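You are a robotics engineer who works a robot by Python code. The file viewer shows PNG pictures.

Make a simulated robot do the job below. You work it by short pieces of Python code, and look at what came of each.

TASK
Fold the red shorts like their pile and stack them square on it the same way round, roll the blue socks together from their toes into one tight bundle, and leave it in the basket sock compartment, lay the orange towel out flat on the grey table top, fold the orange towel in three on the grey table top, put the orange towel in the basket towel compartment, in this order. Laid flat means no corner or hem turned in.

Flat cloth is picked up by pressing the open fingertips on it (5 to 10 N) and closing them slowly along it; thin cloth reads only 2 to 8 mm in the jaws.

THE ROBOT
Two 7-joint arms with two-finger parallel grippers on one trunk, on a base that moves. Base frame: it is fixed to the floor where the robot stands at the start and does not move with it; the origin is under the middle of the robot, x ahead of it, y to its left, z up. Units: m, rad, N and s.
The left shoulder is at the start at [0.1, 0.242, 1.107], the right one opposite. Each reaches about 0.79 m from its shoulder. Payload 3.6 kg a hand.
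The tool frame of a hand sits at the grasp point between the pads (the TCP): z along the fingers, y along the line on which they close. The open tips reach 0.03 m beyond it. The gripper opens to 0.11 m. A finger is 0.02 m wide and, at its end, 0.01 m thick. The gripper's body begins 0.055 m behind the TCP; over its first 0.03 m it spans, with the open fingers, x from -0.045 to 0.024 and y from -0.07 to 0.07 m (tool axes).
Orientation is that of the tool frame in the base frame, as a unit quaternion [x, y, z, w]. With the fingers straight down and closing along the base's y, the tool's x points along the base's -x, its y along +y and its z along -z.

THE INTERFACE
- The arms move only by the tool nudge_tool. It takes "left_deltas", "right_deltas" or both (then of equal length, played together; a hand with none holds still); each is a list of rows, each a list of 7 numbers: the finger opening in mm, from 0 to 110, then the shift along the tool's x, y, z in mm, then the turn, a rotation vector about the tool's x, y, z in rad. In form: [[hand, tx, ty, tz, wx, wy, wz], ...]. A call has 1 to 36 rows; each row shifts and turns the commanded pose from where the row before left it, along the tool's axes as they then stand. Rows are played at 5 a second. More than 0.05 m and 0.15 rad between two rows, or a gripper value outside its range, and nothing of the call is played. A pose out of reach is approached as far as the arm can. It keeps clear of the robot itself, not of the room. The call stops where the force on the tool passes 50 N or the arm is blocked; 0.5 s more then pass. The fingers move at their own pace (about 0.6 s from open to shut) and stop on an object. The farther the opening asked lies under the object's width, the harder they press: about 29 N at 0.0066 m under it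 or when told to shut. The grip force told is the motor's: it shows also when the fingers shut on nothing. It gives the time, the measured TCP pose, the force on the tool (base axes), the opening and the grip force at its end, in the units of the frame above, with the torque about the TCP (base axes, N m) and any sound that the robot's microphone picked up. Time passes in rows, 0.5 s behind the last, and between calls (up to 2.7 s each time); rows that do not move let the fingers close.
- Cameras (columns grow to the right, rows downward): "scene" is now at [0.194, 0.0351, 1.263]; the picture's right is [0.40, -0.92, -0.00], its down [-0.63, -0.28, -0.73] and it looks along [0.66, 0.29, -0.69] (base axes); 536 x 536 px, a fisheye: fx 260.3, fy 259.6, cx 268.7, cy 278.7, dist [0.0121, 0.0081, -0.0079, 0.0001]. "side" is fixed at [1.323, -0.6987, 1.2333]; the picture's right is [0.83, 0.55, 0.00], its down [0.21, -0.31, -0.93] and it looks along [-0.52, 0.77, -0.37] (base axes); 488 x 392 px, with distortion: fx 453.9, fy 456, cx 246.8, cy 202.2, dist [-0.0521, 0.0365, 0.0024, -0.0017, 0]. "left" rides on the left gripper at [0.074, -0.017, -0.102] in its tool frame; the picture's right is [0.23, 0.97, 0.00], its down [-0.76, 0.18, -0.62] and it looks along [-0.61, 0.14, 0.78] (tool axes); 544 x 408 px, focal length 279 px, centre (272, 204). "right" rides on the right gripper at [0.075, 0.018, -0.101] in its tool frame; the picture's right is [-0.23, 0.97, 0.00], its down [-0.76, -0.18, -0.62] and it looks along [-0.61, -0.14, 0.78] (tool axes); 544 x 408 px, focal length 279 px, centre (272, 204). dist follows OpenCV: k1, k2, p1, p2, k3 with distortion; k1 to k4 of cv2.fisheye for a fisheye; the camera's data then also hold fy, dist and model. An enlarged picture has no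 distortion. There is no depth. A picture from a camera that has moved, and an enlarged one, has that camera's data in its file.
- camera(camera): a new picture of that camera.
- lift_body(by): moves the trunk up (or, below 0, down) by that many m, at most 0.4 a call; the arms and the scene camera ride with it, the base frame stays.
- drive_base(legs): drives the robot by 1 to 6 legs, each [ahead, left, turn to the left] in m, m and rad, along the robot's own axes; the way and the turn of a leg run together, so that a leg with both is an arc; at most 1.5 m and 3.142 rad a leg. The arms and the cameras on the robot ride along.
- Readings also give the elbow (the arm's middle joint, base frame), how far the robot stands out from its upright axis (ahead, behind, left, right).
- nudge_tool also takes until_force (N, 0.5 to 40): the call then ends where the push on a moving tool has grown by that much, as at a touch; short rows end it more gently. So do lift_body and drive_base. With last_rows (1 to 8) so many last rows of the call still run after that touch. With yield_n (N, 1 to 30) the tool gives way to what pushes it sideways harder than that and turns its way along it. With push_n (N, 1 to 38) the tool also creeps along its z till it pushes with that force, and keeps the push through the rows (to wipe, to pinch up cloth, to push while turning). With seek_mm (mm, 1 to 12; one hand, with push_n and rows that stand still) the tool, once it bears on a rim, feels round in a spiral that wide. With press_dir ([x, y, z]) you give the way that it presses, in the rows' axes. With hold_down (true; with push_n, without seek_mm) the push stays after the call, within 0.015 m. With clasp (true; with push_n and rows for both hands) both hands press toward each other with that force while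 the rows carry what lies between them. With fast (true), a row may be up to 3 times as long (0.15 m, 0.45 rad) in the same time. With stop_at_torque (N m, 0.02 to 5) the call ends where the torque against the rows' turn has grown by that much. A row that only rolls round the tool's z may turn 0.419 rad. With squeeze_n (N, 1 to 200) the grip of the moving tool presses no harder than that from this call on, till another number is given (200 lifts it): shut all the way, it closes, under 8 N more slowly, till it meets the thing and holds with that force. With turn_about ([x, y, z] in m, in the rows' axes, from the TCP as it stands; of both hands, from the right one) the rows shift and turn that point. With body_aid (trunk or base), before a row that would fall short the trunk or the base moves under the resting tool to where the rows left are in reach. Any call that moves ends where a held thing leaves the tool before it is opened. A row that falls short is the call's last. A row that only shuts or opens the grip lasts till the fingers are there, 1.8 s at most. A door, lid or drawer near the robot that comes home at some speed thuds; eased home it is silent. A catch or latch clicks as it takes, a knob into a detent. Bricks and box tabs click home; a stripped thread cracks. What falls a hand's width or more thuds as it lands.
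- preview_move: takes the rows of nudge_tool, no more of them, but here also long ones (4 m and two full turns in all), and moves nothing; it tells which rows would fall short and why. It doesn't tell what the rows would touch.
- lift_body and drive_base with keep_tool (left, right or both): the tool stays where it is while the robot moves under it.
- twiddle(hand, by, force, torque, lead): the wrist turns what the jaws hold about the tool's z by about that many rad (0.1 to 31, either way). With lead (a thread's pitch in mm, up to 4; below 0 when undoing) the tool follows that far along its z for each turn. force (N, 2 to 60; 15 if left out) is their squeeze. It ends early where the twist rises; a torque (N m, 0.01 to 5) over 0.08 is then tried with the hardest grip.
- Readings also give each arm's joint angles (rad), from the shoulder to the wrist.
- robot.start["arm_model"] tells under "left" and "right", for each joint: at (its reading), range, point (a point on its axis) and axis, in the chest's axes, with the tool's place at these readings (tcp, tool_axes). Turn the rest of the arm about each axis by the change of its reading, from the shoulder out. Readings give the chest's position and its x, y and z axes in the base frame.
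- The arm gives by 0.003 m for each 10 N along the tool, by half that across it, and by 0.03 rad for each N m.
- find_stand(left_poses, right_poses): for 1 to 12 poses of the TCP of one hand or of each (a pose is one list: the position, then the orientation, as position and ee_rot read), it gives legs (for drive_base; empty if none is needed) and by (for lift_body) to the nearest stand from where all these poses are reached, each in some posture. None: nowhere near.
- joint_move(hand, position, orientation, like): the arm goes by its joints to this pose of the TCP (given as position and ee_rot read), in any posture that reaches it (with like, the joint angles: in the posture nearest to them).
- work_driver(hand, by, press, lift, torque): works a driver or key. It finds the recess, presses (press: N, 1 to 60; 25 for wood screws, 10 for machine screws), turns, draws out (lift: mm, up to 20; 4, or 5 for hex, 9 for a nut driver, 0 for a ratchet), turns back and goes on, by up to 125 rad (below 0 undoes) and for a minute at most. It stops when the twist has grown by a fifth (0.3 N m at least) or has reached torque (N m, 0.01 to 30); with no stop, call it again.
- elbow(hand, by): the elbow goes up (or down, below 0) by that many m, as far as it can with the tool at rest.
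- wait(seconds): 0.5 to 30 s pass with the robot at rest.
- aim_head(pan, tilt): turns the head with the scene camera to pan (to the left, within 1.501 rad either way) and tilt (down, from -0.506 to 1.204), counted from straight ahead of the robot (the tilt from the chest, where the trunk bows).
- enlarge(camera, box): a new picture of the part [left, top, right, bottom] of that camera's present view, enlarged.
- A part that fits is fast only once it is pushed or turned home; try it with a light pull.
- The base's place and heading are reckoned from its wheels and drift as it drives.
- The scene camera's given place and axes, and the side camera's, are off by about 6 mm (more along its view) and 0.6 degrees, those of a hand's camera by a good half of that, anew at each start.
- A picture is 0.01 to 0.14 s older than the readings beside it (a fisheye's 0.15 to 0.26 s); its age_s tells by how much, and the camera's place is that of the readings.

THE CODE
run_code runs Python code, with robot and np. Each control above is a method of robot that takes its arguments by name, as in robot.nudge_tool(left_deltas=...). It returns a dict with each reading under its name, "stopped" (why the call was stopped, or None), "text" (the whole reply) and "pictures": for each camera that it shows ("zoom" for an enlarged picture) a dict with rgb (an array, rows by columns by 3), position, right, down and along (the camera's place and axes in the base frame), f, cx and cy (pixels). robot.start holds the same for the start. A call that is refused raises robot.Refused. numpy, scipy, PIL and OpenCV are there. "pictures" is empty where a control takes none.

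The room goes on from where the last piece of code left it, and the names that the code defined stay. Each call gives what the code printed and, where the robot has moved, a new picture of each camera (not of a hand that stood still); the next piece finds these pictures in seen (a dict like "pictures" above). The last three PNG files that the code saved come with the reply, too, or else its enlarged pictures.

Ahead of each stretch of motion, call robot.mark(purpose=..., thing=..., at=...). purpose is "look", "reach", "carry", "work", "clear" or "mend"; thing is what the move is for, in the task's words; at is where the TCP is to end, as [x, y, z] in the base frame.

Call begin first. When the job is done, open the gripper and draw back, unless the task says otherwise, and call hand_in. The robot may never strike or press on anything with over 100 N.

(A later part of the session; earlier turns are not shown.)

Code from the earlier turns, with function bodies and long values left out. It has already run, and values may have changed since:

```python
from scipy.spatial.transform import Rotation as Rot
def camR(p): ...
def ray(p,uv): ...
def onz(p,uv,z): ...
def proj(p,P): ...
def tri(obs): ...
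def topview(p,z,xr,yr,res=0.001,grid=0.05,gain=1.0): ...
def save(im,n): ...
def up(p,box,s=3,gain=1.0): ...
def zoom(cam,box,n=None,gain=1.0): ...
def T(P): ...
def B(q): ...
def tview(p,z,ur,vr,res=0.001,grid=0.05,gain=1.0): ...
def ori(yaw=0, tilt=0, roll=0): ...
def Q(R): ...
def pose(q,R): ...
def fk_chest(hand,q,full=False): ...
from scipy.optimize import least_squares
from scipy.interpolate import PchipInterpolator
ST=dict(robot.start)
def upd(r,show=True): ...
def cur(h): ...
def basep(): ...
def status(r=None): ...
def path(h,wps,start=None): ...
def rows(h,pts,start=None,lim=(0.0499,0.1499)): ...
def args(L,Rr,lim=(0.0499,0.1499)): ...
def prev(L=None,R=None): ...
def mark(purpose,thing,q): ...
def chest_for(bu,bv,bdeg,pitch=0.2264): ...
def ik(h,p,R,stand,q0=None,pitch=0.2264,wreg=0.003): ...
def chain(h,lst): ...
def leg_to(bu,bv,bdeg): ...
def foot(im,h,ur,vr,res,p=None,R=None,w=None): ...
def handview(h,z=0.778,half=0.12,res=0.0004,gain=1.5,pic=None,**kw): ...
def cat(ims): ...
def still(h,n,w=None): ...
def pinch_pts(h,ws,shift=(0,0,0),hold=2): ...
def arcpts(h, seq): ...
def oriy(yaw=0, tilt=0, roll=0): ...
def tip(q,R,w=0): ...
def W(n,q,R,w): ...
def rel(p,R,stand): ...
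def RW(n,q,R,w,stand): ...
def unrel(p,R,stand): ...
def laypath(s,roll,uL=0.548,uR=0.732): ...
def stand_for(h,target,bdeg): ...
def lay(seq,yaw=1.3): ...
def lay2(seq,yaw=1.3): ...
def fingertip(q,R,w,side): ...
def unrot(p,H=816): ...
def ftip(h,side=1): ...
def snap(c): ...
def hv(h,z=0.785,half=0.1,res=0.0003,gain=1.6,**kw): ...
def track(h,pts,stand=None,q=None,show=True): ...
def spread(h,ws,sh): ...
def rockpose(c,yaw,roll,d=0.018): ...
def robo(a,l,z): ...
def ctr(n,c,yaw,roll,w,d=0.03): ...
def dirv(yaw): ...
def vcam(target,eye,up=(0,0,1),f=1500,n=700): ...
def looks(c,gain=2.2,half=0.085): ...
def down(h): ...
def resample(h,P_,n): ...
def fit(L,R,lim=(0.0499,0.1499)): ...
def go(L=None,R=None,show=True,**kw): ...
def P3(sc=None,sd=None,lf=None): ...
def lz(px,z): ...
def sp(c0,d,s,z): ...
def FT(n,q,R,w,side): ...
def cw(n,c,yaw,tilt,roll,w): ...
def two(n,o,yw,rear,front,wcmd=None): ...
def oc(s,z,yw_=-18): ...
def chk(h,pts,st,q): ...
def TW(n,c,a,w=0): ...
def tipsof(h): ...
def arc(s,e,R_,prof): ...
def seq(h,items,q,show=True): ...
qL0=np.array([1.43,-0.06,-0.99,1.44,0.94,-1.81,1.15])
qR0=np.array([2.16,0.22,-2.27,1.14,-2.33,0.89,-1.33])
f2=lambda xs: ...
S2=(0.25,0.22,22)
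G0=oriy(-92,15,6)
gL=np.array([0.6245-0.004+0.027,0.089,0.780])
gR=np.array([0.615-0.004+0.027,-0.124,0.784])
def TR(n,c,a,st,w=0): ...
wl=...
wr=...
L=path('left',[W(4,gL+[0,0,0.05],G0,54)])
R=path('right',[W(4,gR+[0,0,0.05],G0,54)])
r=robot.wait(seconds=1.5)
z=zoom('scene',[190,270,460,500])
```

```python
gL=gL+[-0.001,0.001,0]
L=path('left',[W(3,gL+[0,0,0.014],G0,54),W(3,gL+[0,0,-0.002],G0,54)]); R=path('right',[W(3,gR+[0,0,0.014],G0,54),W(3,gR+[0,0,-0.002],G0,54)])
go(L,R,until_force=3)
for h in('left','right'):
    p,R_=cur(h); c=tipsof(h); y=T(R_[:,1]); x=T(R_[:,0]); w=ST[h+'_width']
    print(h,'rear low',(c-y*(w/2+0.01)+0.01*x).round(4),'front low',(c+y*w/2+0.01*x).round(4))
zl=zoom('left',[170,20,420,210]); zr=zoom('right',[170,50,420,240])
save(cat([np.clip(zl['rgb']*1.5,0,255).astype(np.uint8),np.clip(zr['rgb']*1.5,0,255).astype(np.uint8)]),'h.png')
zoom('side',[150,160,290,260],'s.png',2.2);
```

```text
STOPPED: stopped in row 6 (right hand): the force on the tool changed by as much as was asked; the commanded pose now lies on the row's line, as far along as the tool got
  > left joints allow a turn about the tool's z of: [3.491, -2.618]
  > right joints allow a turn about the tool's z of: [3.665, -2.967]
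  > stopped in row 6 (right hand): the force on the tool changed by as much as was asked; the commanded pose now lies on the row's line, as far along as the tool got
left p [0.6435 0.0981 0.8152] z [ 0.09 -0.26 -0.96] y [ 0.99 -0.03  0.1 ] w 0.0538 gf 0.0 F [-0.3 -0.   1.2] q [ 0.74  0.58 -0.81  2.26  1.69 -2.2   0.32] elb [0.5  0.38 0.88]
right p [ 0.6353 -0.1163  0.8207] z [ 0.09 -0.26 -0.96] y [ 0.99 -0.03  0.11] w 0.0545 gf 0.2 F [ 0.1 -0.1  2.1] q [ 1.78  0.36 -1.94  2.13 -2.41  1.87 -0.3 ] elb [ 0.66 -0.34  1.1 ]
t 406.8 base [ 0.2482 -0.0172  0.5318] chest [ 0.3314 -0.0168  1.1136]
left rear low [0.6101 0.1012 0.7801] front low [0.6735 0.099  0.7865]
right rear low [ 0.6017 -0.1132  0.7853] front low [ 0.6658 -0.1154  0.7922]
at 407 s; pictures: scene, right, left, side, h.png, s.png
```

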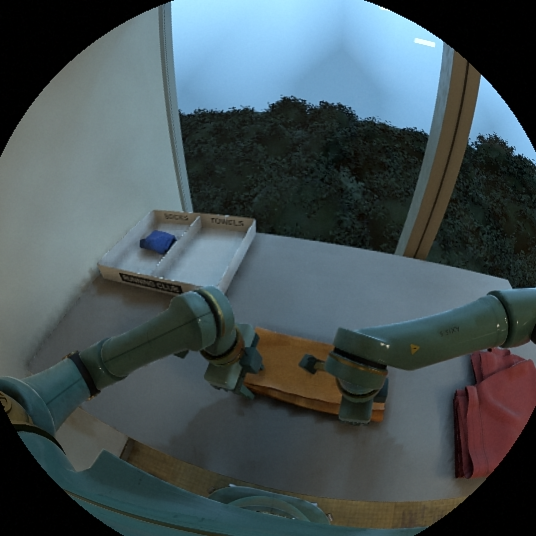

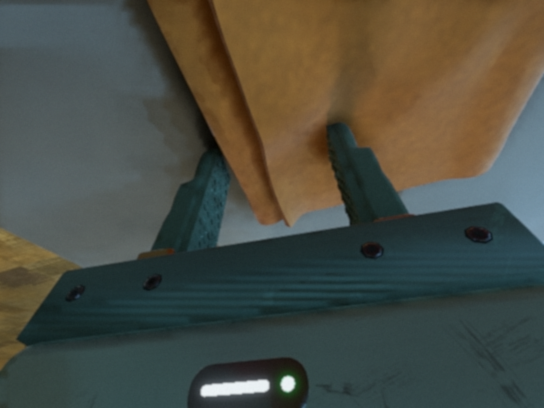

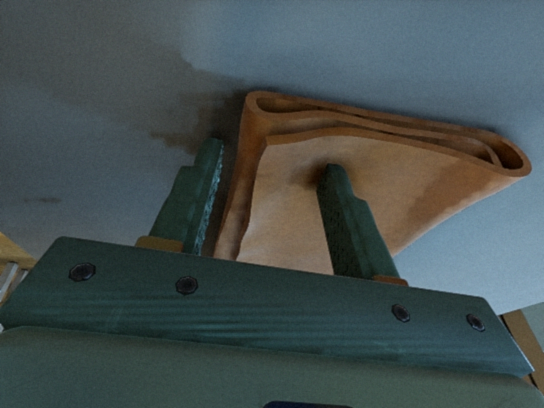

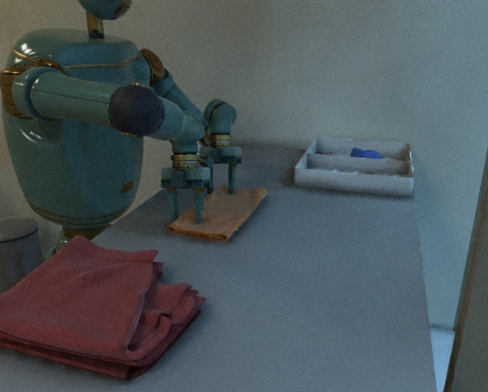

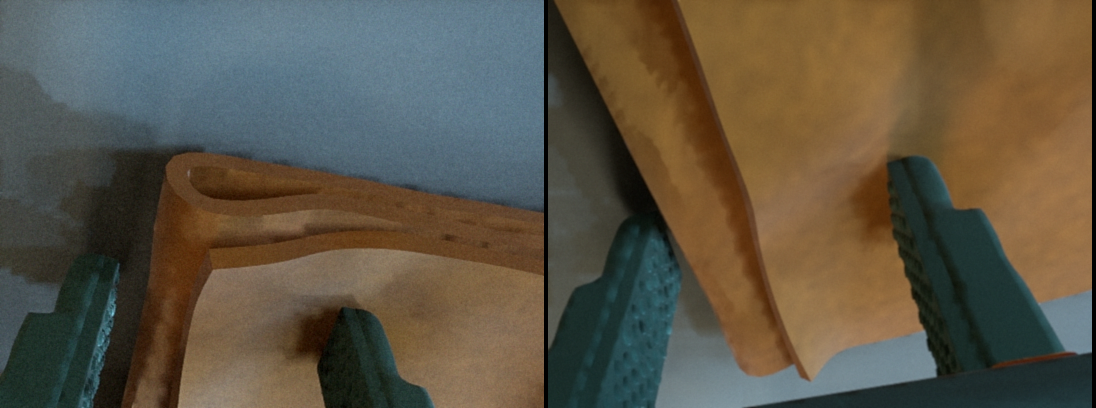

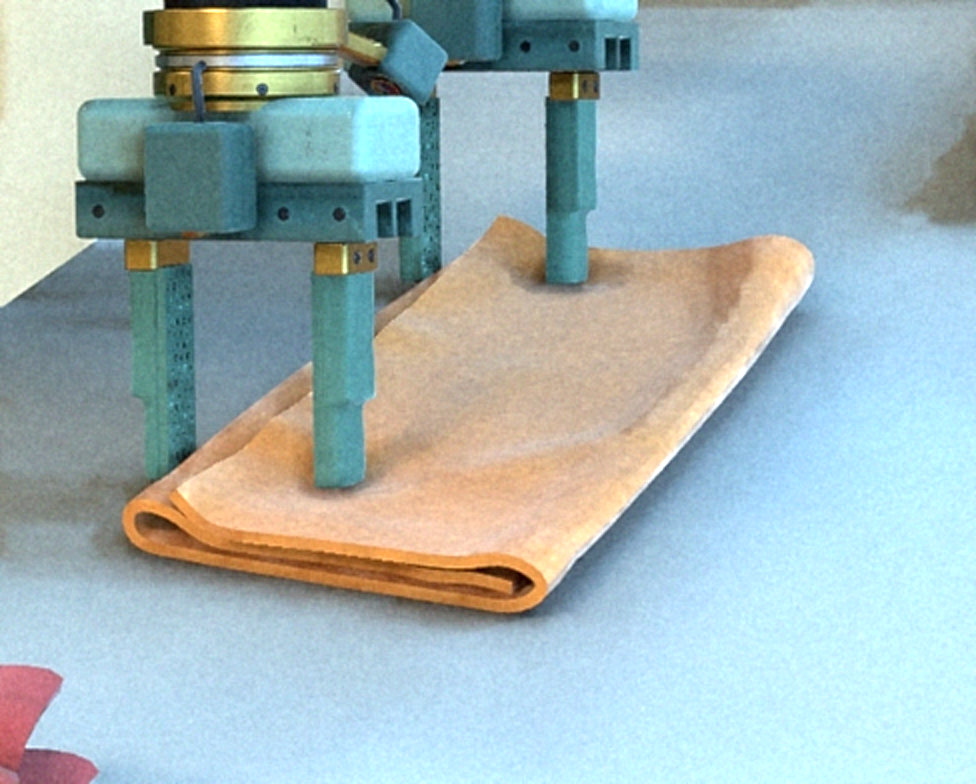

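```python
def foldpinch(h):
    p,R_=cur(h); w0=ST[h+'_width']; F=tipsof(h)+T(R_[:,1])*w0/2; out=[(p,R_,54)]*3
    for w,th in ((47,6.8),(40,7.8),(33,9),(26,10.8),(19,13.3),(10,16),(0,16),(0,16),(0,16)):
        S=oriy(-92,15,th); we=max(w,13)/1000
        out.append((F-T(S[:,1])*we/2-0.03*T(S[:,2]),S,w))
    return out
L=foldpinch('left'); R=foldpinch('right')
mark('work','pinch folded orange towel at its near crease',L[-1][0])
go(L,R,push_n=5.5,press_dir=down('left'),squeeze_n=20)
zl=zoom('left',[170,20,420,210]); zr=zoom('right',[170,50,420,240])
save(cat([np.clip(zl['rgb']*1.5,0,255).astype(np.uint8),np.clip(zr['rgb']*1.5,0,255).astype(np.uint8)]),'h.png')
zoom('side',[150,160,290,260],'s.png',2.2);
```

```text
> left joints allow a turn about the tool's z of: [3.142, -2.967]
  > right joints allow a turn about the tool's z of: [3.491, -3.316]
left p [0.6577 0.0969 0.8133] z [ 0.25 -0.27 -0.93] y [ 0.96 -0.04  0.28] w 0.0137 gf 16.0 F [-1.9 -0.3  5.6] q [ 0.65  0.56 -0.77  2.3   1.43 -2.12  0.17] elb [0.48 0.38 0.87]
right p [ 0.6503 -0.1167  0.8191] z [ 0.26 -0.27 -0.93] y [ 0.96 -0.04  0.28] w 0.0113 gf 16.1 F [-1.6  0.9  5.3] q [ 1.82  0.32 -2.    2.16 -2.56  1.89 -0.18] elb [ 0.66 -0.33  1.1 ]
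t 409.9 base [ 0.2482 -0.0172  0.5318] chest [ 0.3306 -0.0169  1.1137]
at 410 s; pictures: scene, right, left, side, h.png, s.png
```

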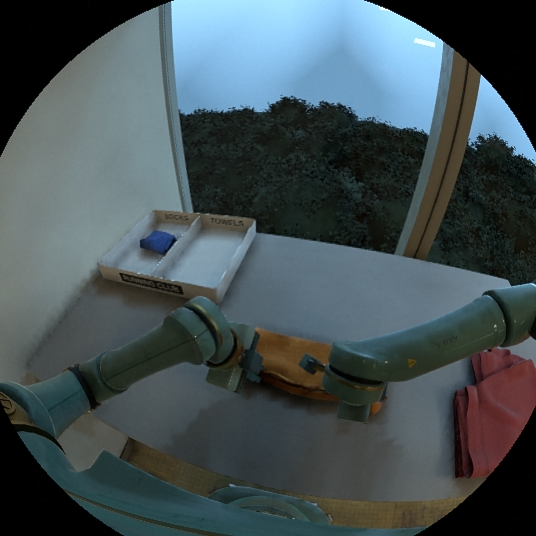

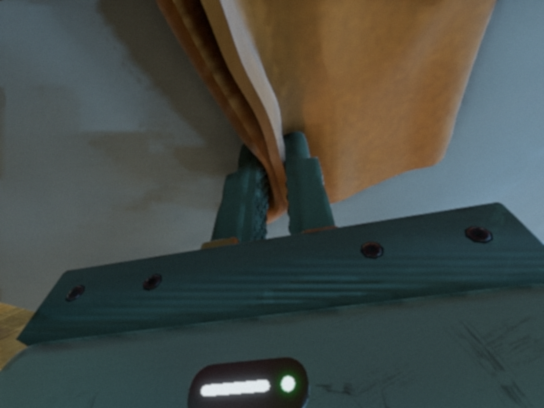

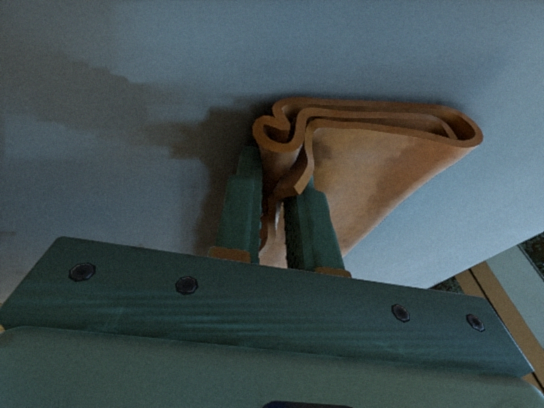

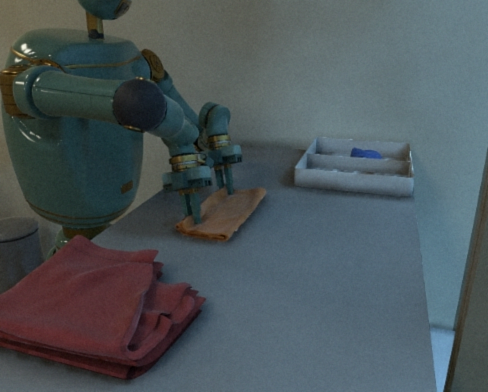

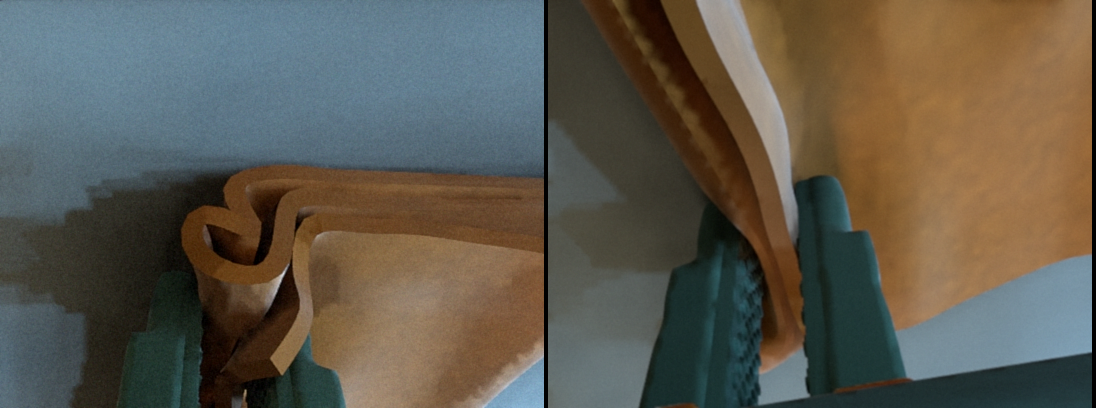

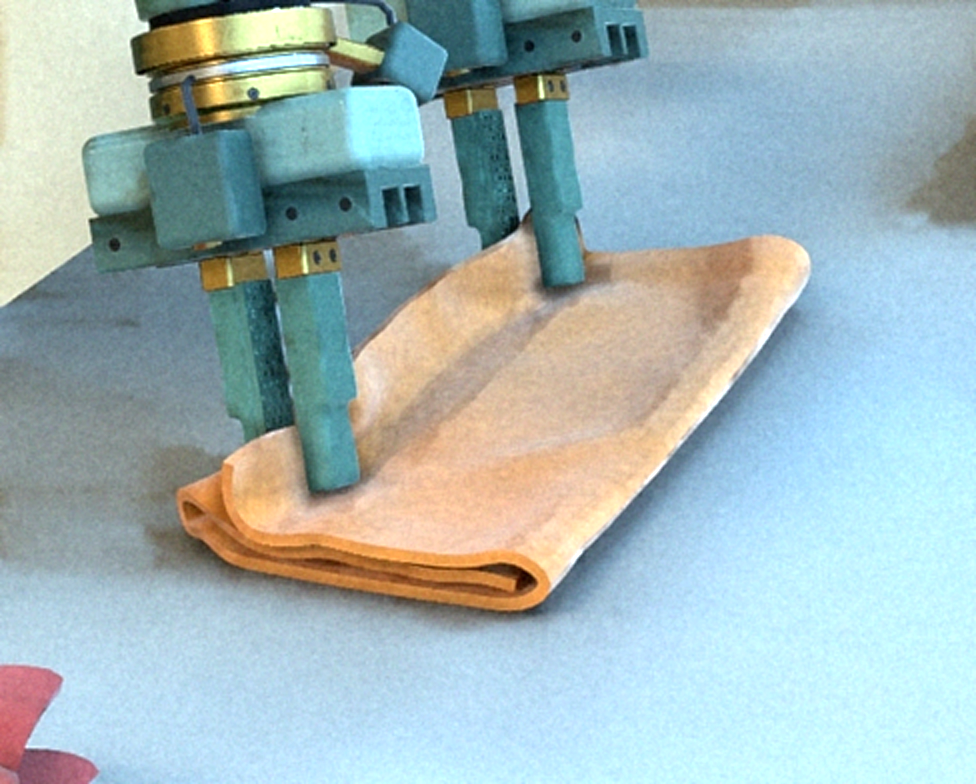

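```python
sL,sR=tipsof('left'),tipsof('right'); m0=(sL+sR)/2; d0=sR-sL; a0=np.degrees(np.arctan2(d0[1],d0[0])); D0=np.hypot(*d0[:2]); print(sL,sR,a0,D0)
def pairpath(keys):
    """keys: (row, mid xyz, pair angle, spacing, dz, (yaw,tilt,roll) left, (yaw,tilt,roll) right, w)"""
    ts=[k_[0] for k_ in keys]; X=np.array([np.r_[k_[1],k_[2],k_[3],k_[4],k_[5],k_[6],k_[7]] for k_ in keys],float)
    Y=PchipInterpolator([-1]+ts+[ts[-1]+1],np.vstack([X[0],X,X[-1]]))(np.arange(1,ts[-1]+1)); L=[];R=[]
    for y in Y:
        d=np.array([np.cos(np.radians(y[3]))*y[4],np.sin(np.radians(y[3]))*y[4],y[5]])/2
        L.append(TW(0,y[:3]-d,y[6:9],y[12])[1:]); R.append(TW(0,y[:3]+d,y[9:12],y[12])[1:])
    return L,R
mE,_=rel(np.array([0.9755,0.42,0.977]),np.eye(3),S2); aE=basep()[2]-S2[2]; print(mE,aE)
keys=[(0,m0,a0,D0,d0[2],(-92,15,16),(-92,15,16),0),
      (4,[m0[0]+0.03,m0[1]-0.001,0.855],a0,D0-0.002,0.004,(-92,16,14),(-92,16,14),0),
      (8,[m0[0]+0.085,m0[1]-0.005,0.93],a0+4,D0-0.003,0.004,(-88,20,10),(-88,20,12),0),
      (15,[0.88,-0.06,0.972],-55,D0-0.003,0.004,(-55,30,10),(-55,35,20),0),
      (22,mE,aE,D0-0.003,0.004,(aE,38,10),(aE,49,28),0)]
L,R=pairpath(keys)
mark('carry','folded orange towel to the basket',L[-1][0])
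prev(L,R); go(L,R)
zoom('side',[220,90,420,250],'s.png',2.2);
zoom('scene',[230,170,400,340],'z.png',1.5);
```

```text
[0.6654 0.0888 0.7854] [ 0.6579 -0.1248  0.7912] -91.98981760527717 0.2137427820870314
[ 0.9965 -0.0966  0.977 ] -21.46821818334853
PREVIEW: every row is in reach
  > left joints allow a turn about the tool's z of: [4.363, -2.094]
  > right joints allow a turn about the tool's z of: [5.061, -1.396]
left p [ 0.8835 -0.0549  0.9946] z [ 0.62 -0.09 -0.78] y [0.36 0.92 0.18] w 0.0108 gf 15.2 F [ 3.4 -1.  -1.2] q [ 1.43 -0.04 -0.96  1.42  1.16 -2.06  1.27] elb [0.64 0.19 1.01]
right p [ 1.0711 -0.1326  0.993 ] z [ 0.81  0.01 -0.59] y [0.32 0.83 0.46] w 0.0098 gf 17.7 F [-3.3  1.3  0.1] q [ 1.89  0.16 -1.85  0.79 -2.28  0.87 -1.8 ] elb [ 0.66 -0.28  1.13]
t 415.2 base [ 0.2482 -0.0172  0.5318] chest [ 0.3322 -0.0168  1.113 ]
at 415 s; pictures: scene, right, left, side, s.png, z.png
```

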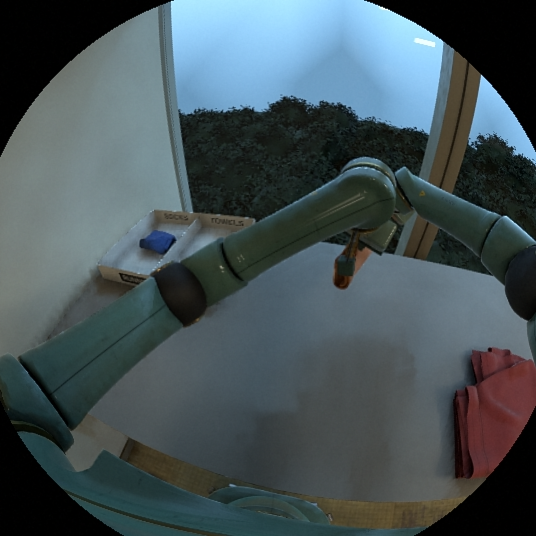

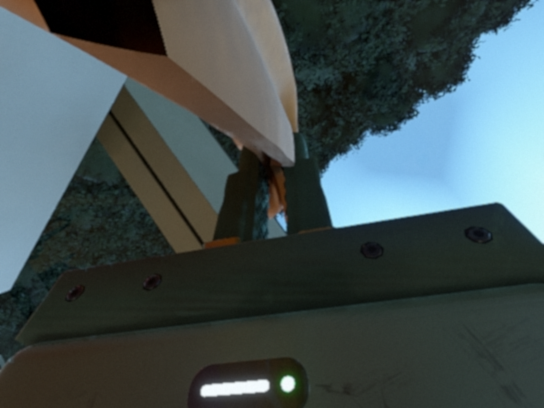

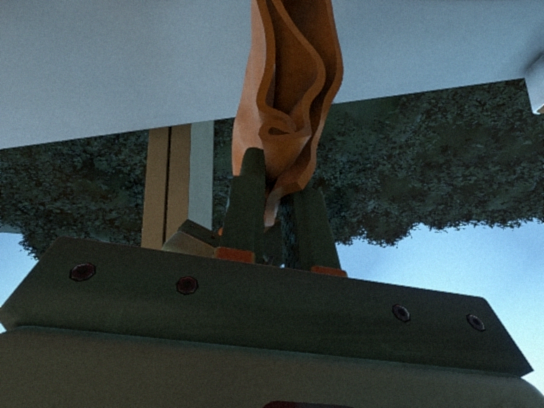

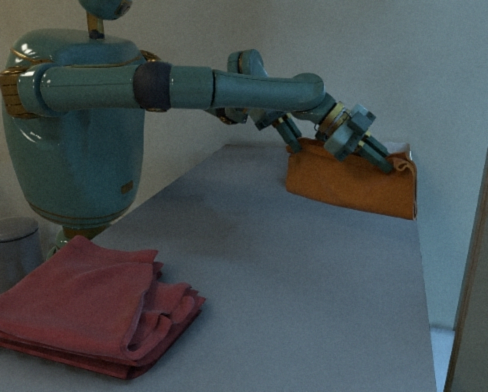

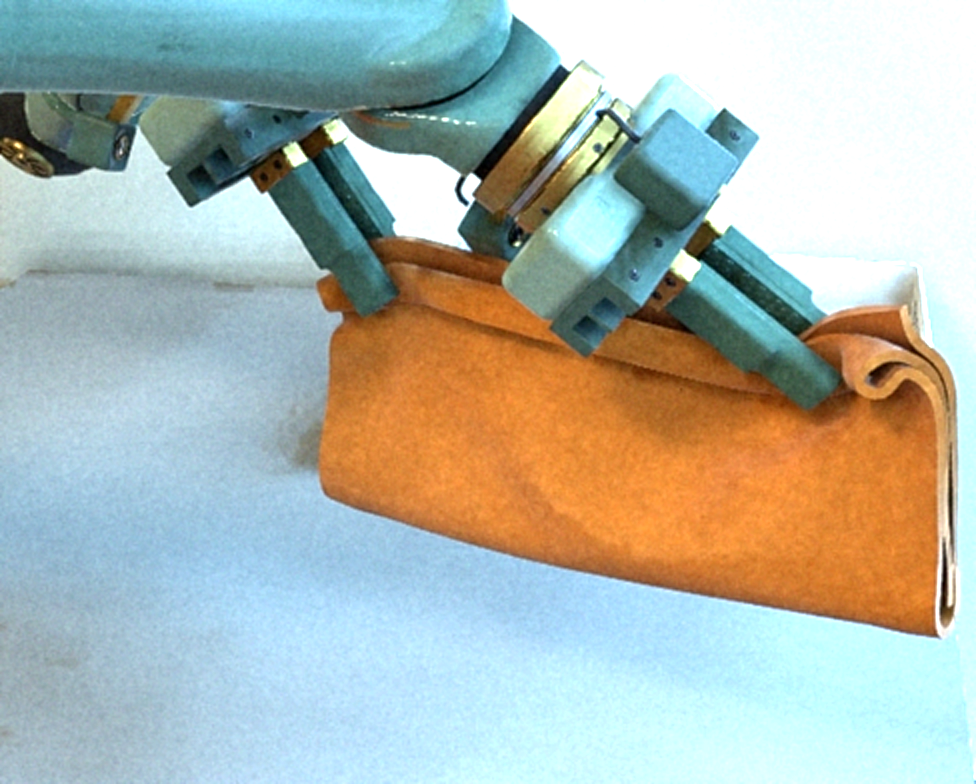

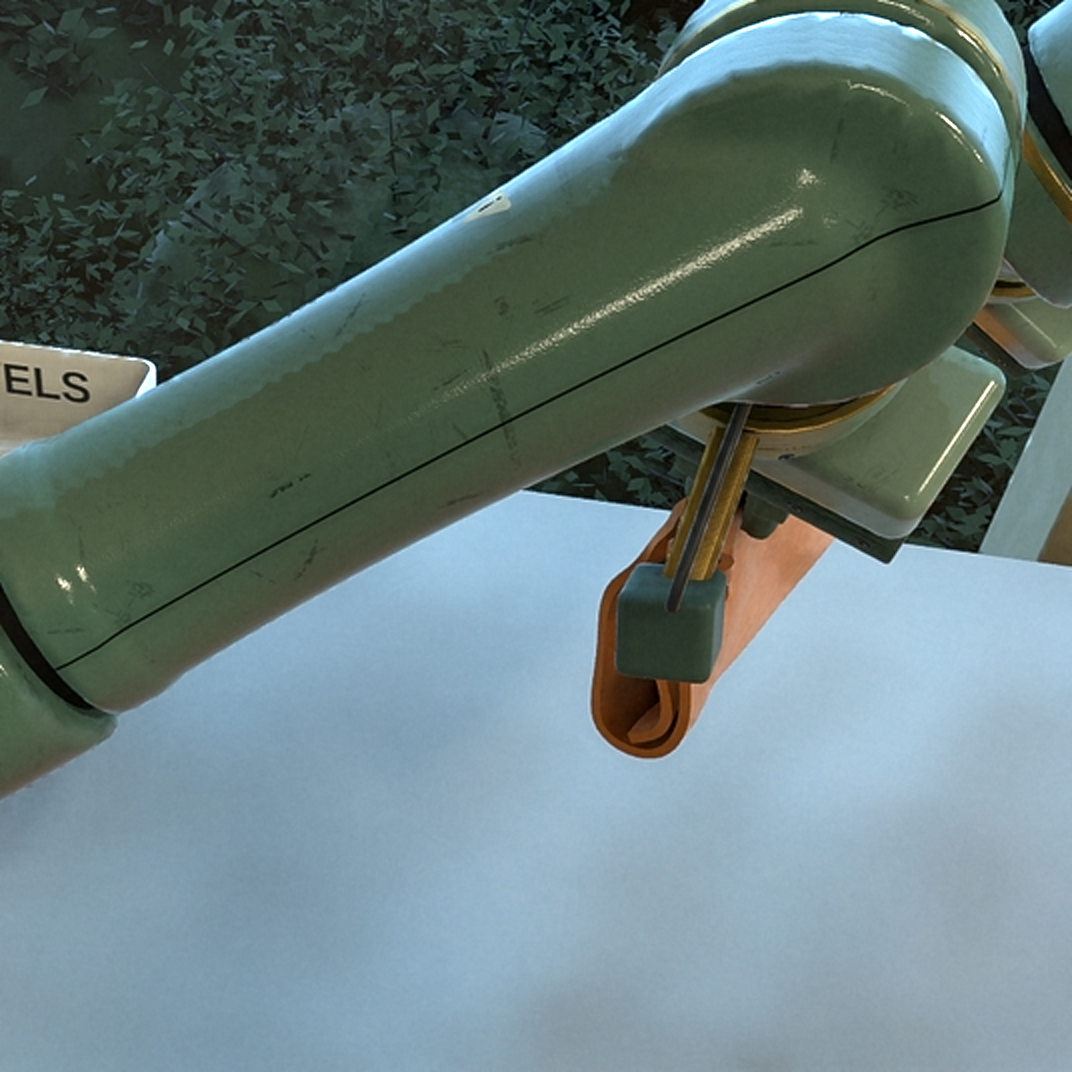

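```python
zs=zoom('side',[220,90,420,250])
sL,sR=tipsof('left'),tipsof('right'); a_=(sR-sL); a_[2]=0; a_/=np.linalg.norm(a_); n_=np.array([-a_[1],a_[0],0])
def onplane(pic,px,p0,n):
    d=T(ray(pic,px)) if np.ndim(ray(pic,px))==1 else T(ray(pic,px)[0]); o=T(pic['position']); return o+d*np.dot(p0-o,n)/np.dot(d,n)
for nm,px in dict(bl=(325,495),ml=(328,400),br=(943,635),mr=(957,450),bm=(600,580),ltip=(378,308),rtip=(826,398)).items():
    q=onplane(zs,(px[0]/2,px[1]/2),sL,n_); print(nm,'along %.3f z %.3f'%(np.dot(q-sL,a_),q[2]))
print(sL,sR,np.dot(sR-sL,a_)); print(leg_to(*S2))
```

```text
bl along -0.044 z 0.855
ml along -0.044 z 0.905
br along 0.263 z 0.864
mr along 0.257 z 0.944
bm along 0.107 z 0.848
ltip along -0.018 z 0.956
rtip along 0.201 z 0.955
[ 0.9022 -0.0578  0.9713] [ 1.0954 -0.1322  0.9754] 0.20698675058765645
[0.04840011719266267, 0.23361340210014156, 0.37469109183594745]
at 415 s; pictures: 770_zoom.png
```

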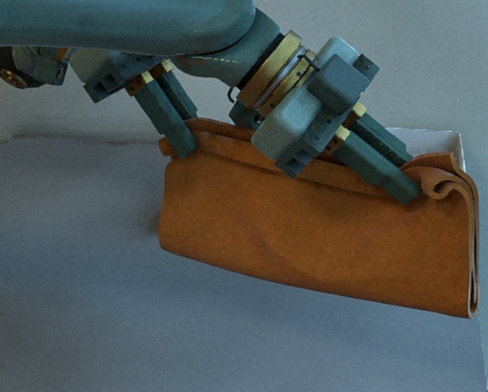

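```python
zs=zoom('side',[0,120,200,300],'s.png',2.4)
sd=snap('side')
for px in ((143,150),(142,175),(136,200),(125,214),(108,224),(100,236)):
    print(px,onplane(sd,px,np.array([0,0.0,0]),np.array([0,1.,0])).round(3))
print('bin top',[T(onz(sd,(15,228),z_)).round(2) for z_ in (0.3,0.4,0.5)])
sc=snap('scene'); save(tview(sc,0.0,(0.0,0.9),(-0.6,0.9),0.002,0.1,1.8),'t.png')
```

```text
(143, 150) [0.455 0.    0.913]
(142, 175) [0.445 0.    0.842]
(136, 200) [0.419 0.    0.765]
(125, 214) [0.378 0.    0.717]
(108, 224) [0.316 0.    0.678]
(100, 236) [0.283 0.    0.633]
bin top [array([[-0.61,  0.53,  0.3 ]]), array([[-0.43,  0.37,  0.4 ]]), array([[-0.25,  0.2 ,  0.5 ]])]
at 415 s; pictures: s.png, t.png
```

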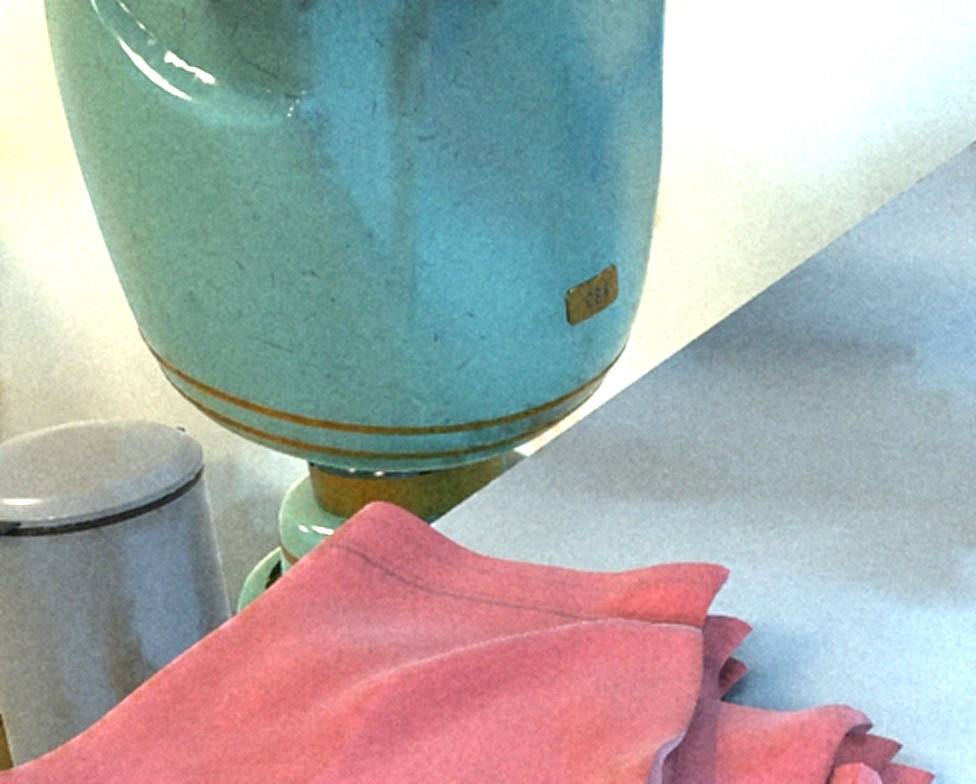

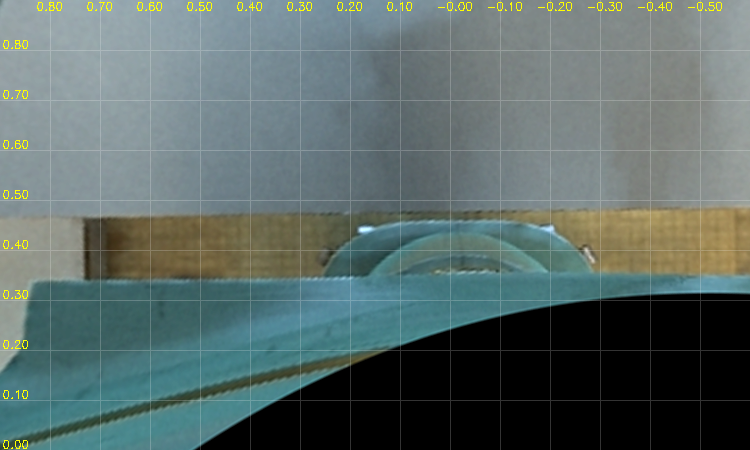

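```python
mark('carry','folded orange towel to the basket',[0.853,0.417,0.995])
r=robot.drive_base(legs=[leg_to(*S2)]); upd(r)
print(tipsof('left'),tipsof('right'))
zs=zoom('side',[270,90,450,230],'s.png',2.0)
zc=zoom('scene',[220,170,420,370],'z.png',1.4)
```

```text
left p [0.8497 0.4253 0.995 ] z [ 0.61  0.15 -0.78] y [-0.02  0.98  0.18] w 0.0103 gf 16.2 F [ 3.5  0.4 -1.1] q [ 1.43 -0.04 -0.95  1.42  1.17 -2.07  1.27] elb [0.53 0.56 1.01]
right p [1.0528 0.4254 0.9931] z [ 0.75  0.32 -0.58] y [-0.01  0.89  0.46] w 0.0098 gf 18.2 F [-3.3 -0.3 -0.1] q [ 1.89  0.16 -1.85  0.79 -2.28  0.87 -1.79] elb [0.73 0.14 1.13]
t 417.7 base [ 0.2509  0.2213 22.9344] chest [0.3255 0.2519 1.113 ]
[0.868  0.4298 0.9717] [1.0752 0.4349 0.9756]
at 418 s; pictures: scene, right, left, side, s.png, z.png
```

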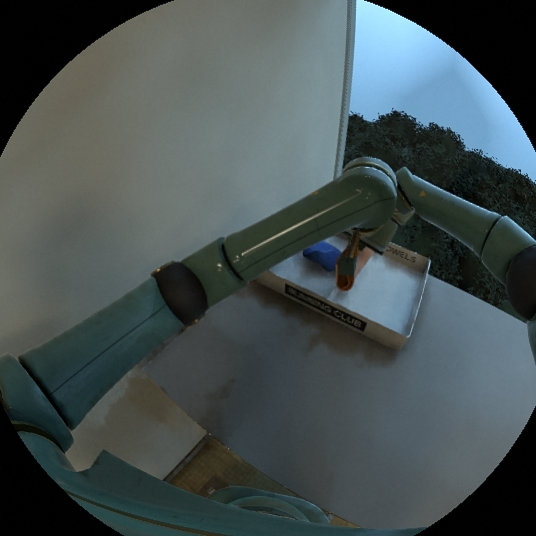

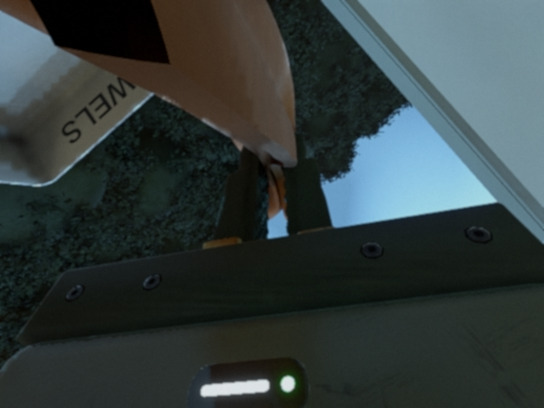

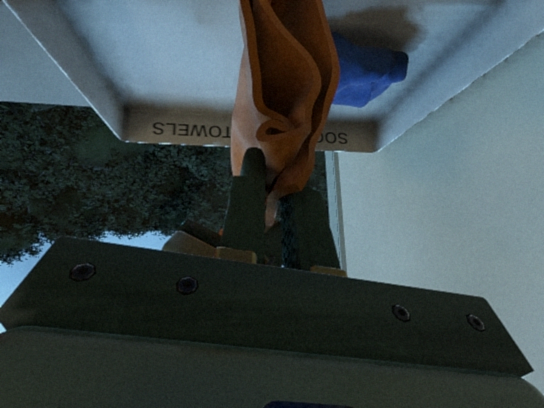

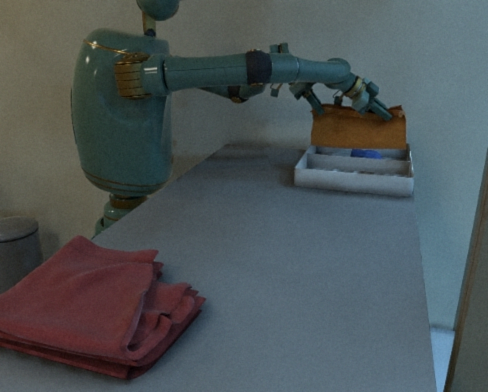

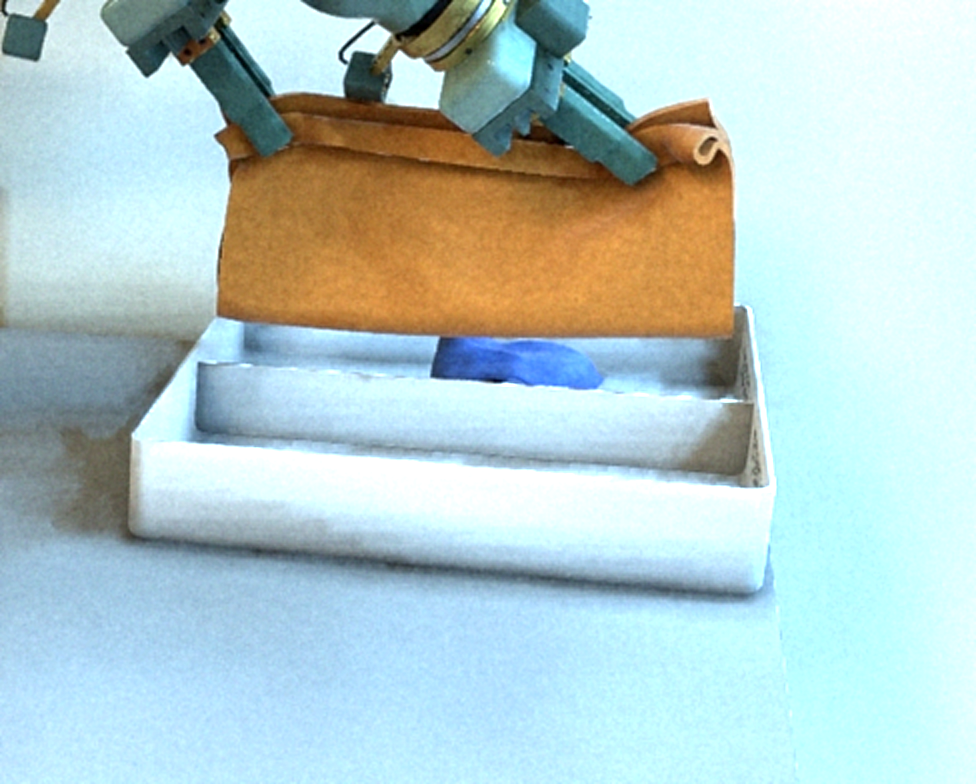

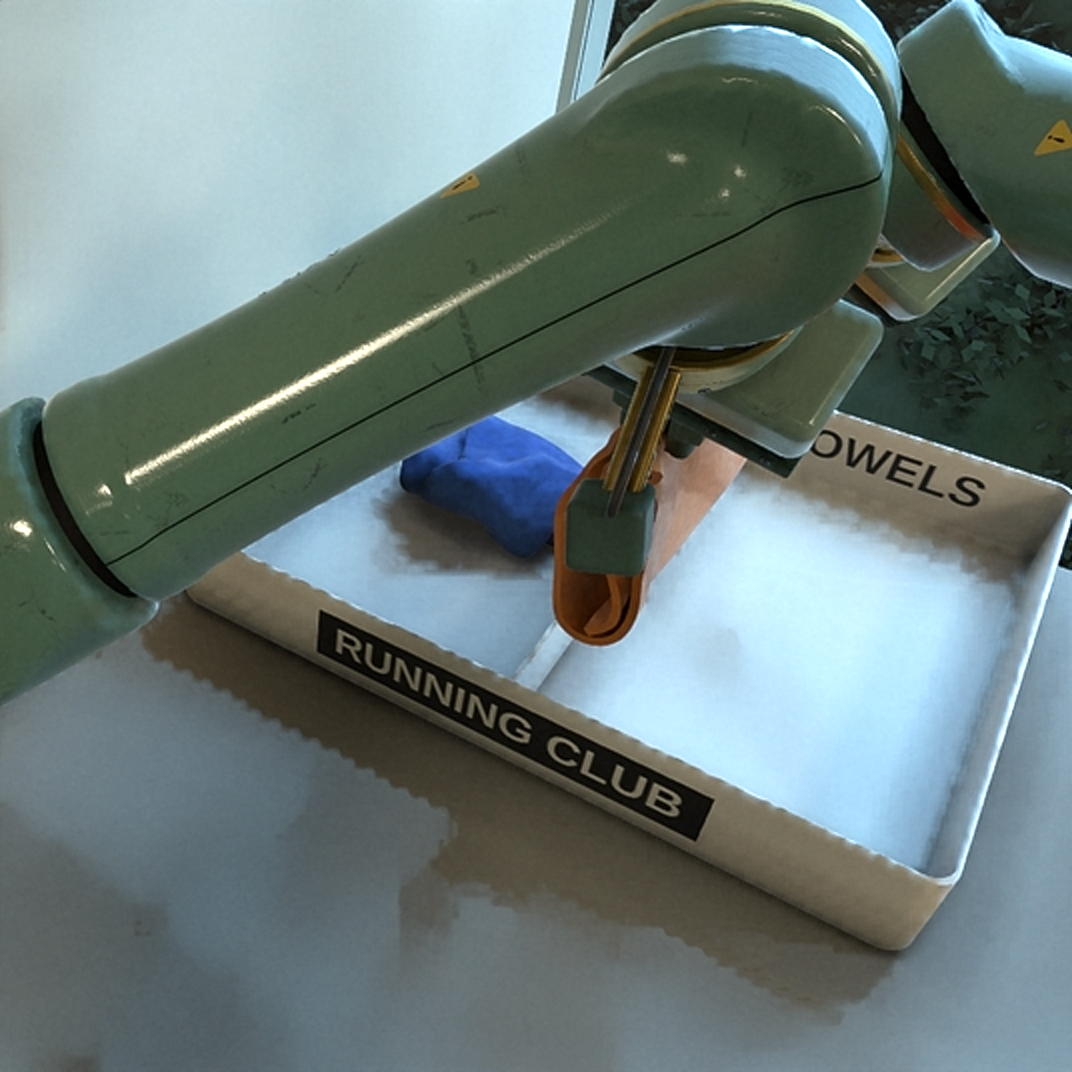

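```python
zc=zoom('scene',[245,195,445,365])
save(tview(zc,0.835,(0.76,1.22),(0.18,0.56),0.0006,0.02,1.2),'t.png')
for nm,px in dict(fr=(133,433),br=(775,487),divf=(197,361),divb=(755,403),bl=(750,308)).items():
    print(nm,T(onz(zs,(px[0]/2,px[1]/2),0.835 if 'div' not in nm else 0.826)).round(3))
for vv in (0.42,0.432,0.445):
    print(vv,{nm:onplane(zs,(px[0]/2,px[1]/2),np.array([0,vv,0]),np.array([0,1.,0])).round(3).tolist() for nm,px in dict(bl=(219,316),br=(731,338),ltip=(277,148),rtip=(646,175)).items()})
lf=snap('left'); save(tview(lf,0.835,(0.80,1.22),(0.18,0.70),0.0007,0.02,1.6),'h.png')
```

```text
fr [[0.828 0.217 0.835]]
br [[1.164 0.223 0.835]]
divf [[0.831 0.405 0.826]]
divb [[1.16  0.411 0.826]]
bl [[1.161 0.608 0.835]]
0.42 {'bl': [0.841, 0.42, 0.852], 'br': [1.142, 0.42, 0.862], 'ltip': [0.87, 0.42, 0.958], 'rtip': [1.084, 0.42, 0.954]}
0.432 {'bl': [0.839, 0.432, 0.849], 'br': [1.143, 0.432, 0.859], 'ltip': [0.869, 0.432, 0.956], 'rtip': [1.084, 0.432, 0.952]}
0.445 {'bl': [0.837, 0.445, 0.845], 'br': [1.144, 0.445, 0.855], 'ltip': [0.867, 0.445, 0.953], 'rtip': [1.084, 0.445, 0.949]}
at 419 s; pictures: t.png, h.png
```

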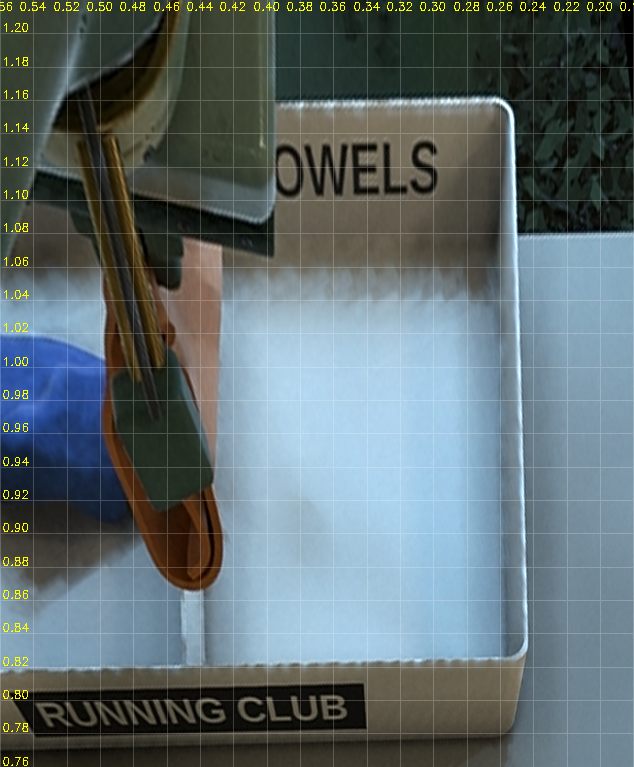

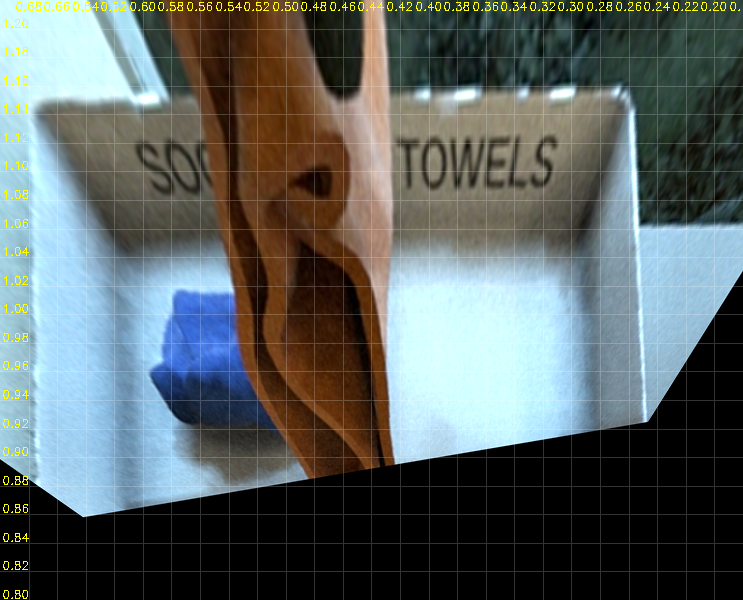

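```python
sL,sR=tipsof('left'),tipsof('right'); m0=(sL+sR)/2; d0=sR-sL; a0=np.degrees(np.arctan2(d0[1],d0[0])); D0=np.hypot(*d0[:2]); print(m0,a0,D0)
def angs(h):
    R_=cur(h)[1]; s=least_squares(lambda a:Rot.from_matrix(oriy(*a).T@R_).as_rotvec(),[1,40,15]); return s.x
aL,aR=angs('left'),angs('right'); print(aL,aR)
A=1.3; D=0.204
keys=[(0,m0,a0,D0,d0[2],aL,aR,0),
      (3,[0.9765,0.414,0.955],A,D,0.002,(A,37,10),(A,48,28),0),
      (7,[0.977,0.410,0.905],A,D,0.002,(A,35,10),(A,45,28),0),
      (9,[0.9775,0.388,0.884],A,D,0.003,(A,34,10),(A,43,27),0),
      (12,[0.978,0.350,0.850],A,D,0.004,(A,33,9),(A,40,25),0),
      (15,[0.979,0.320,0.816],A,D,0.006,(A,32,8),(A,37,22),0)]
L,R=pairpath(keys)
t=prev(L,R)
if 'every row' in t:
    mark('carry','folded orange towel into the towel compartment',L[-1][0])
    go(L,R)
    print(tipsof('left'),tipsof('right'))
    zs=zoom('side',[280,110,440,230],'s.png',2.0)
    zc=zoom('scene',[280,210,460,370],'z.png',1.4)
```

```text
[0.9716 0.4324 0.9736] 1.4076660879510223 0.20724107143220036
[ 1.1958 37.9317 10.083 ] [ 0.9501 48.7587 27.6478]
PREVIEW: every row is in reach
  > left joints allow a turn about the tool's z of: [4.363, -1.92]
  > right joints allow a turn about the tool's z of: [5.585, -0.873]
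left p [0.8615 0.3136 0.8385] z [ 0.53  0.13 -0.84] y [-0.02  0.99  0.14] w 0.0103 gf 16.8 F [ 0.4  0.2 -0.3] q [ 1.28 -0.32 -1.16  0.97  0.87 -1.66  1.22] elb [0.53 0.47 0.98]
right p [1.0623 0.3132 0.8417] z [ 0.59  0.31 -0.74] y [-0.02  0.93  0.37] w 0.0096 gf 18.0 F [-0.2  0.1  0.4] q [ 1.68  0.4  -1.84  0.85 -2.06  0.71 -2.09] elb [0.75 0.06 1.07]
t 423.1 base [ 0.2509  0.2211 22.9344] chest [0.3254 0.2517 1.1131]
[0.8773 0.3174 0.8133] [1.0801 0.3226 0.8194]
at 423 s; pictures: scene, right, left, side, s.png, z.png
```

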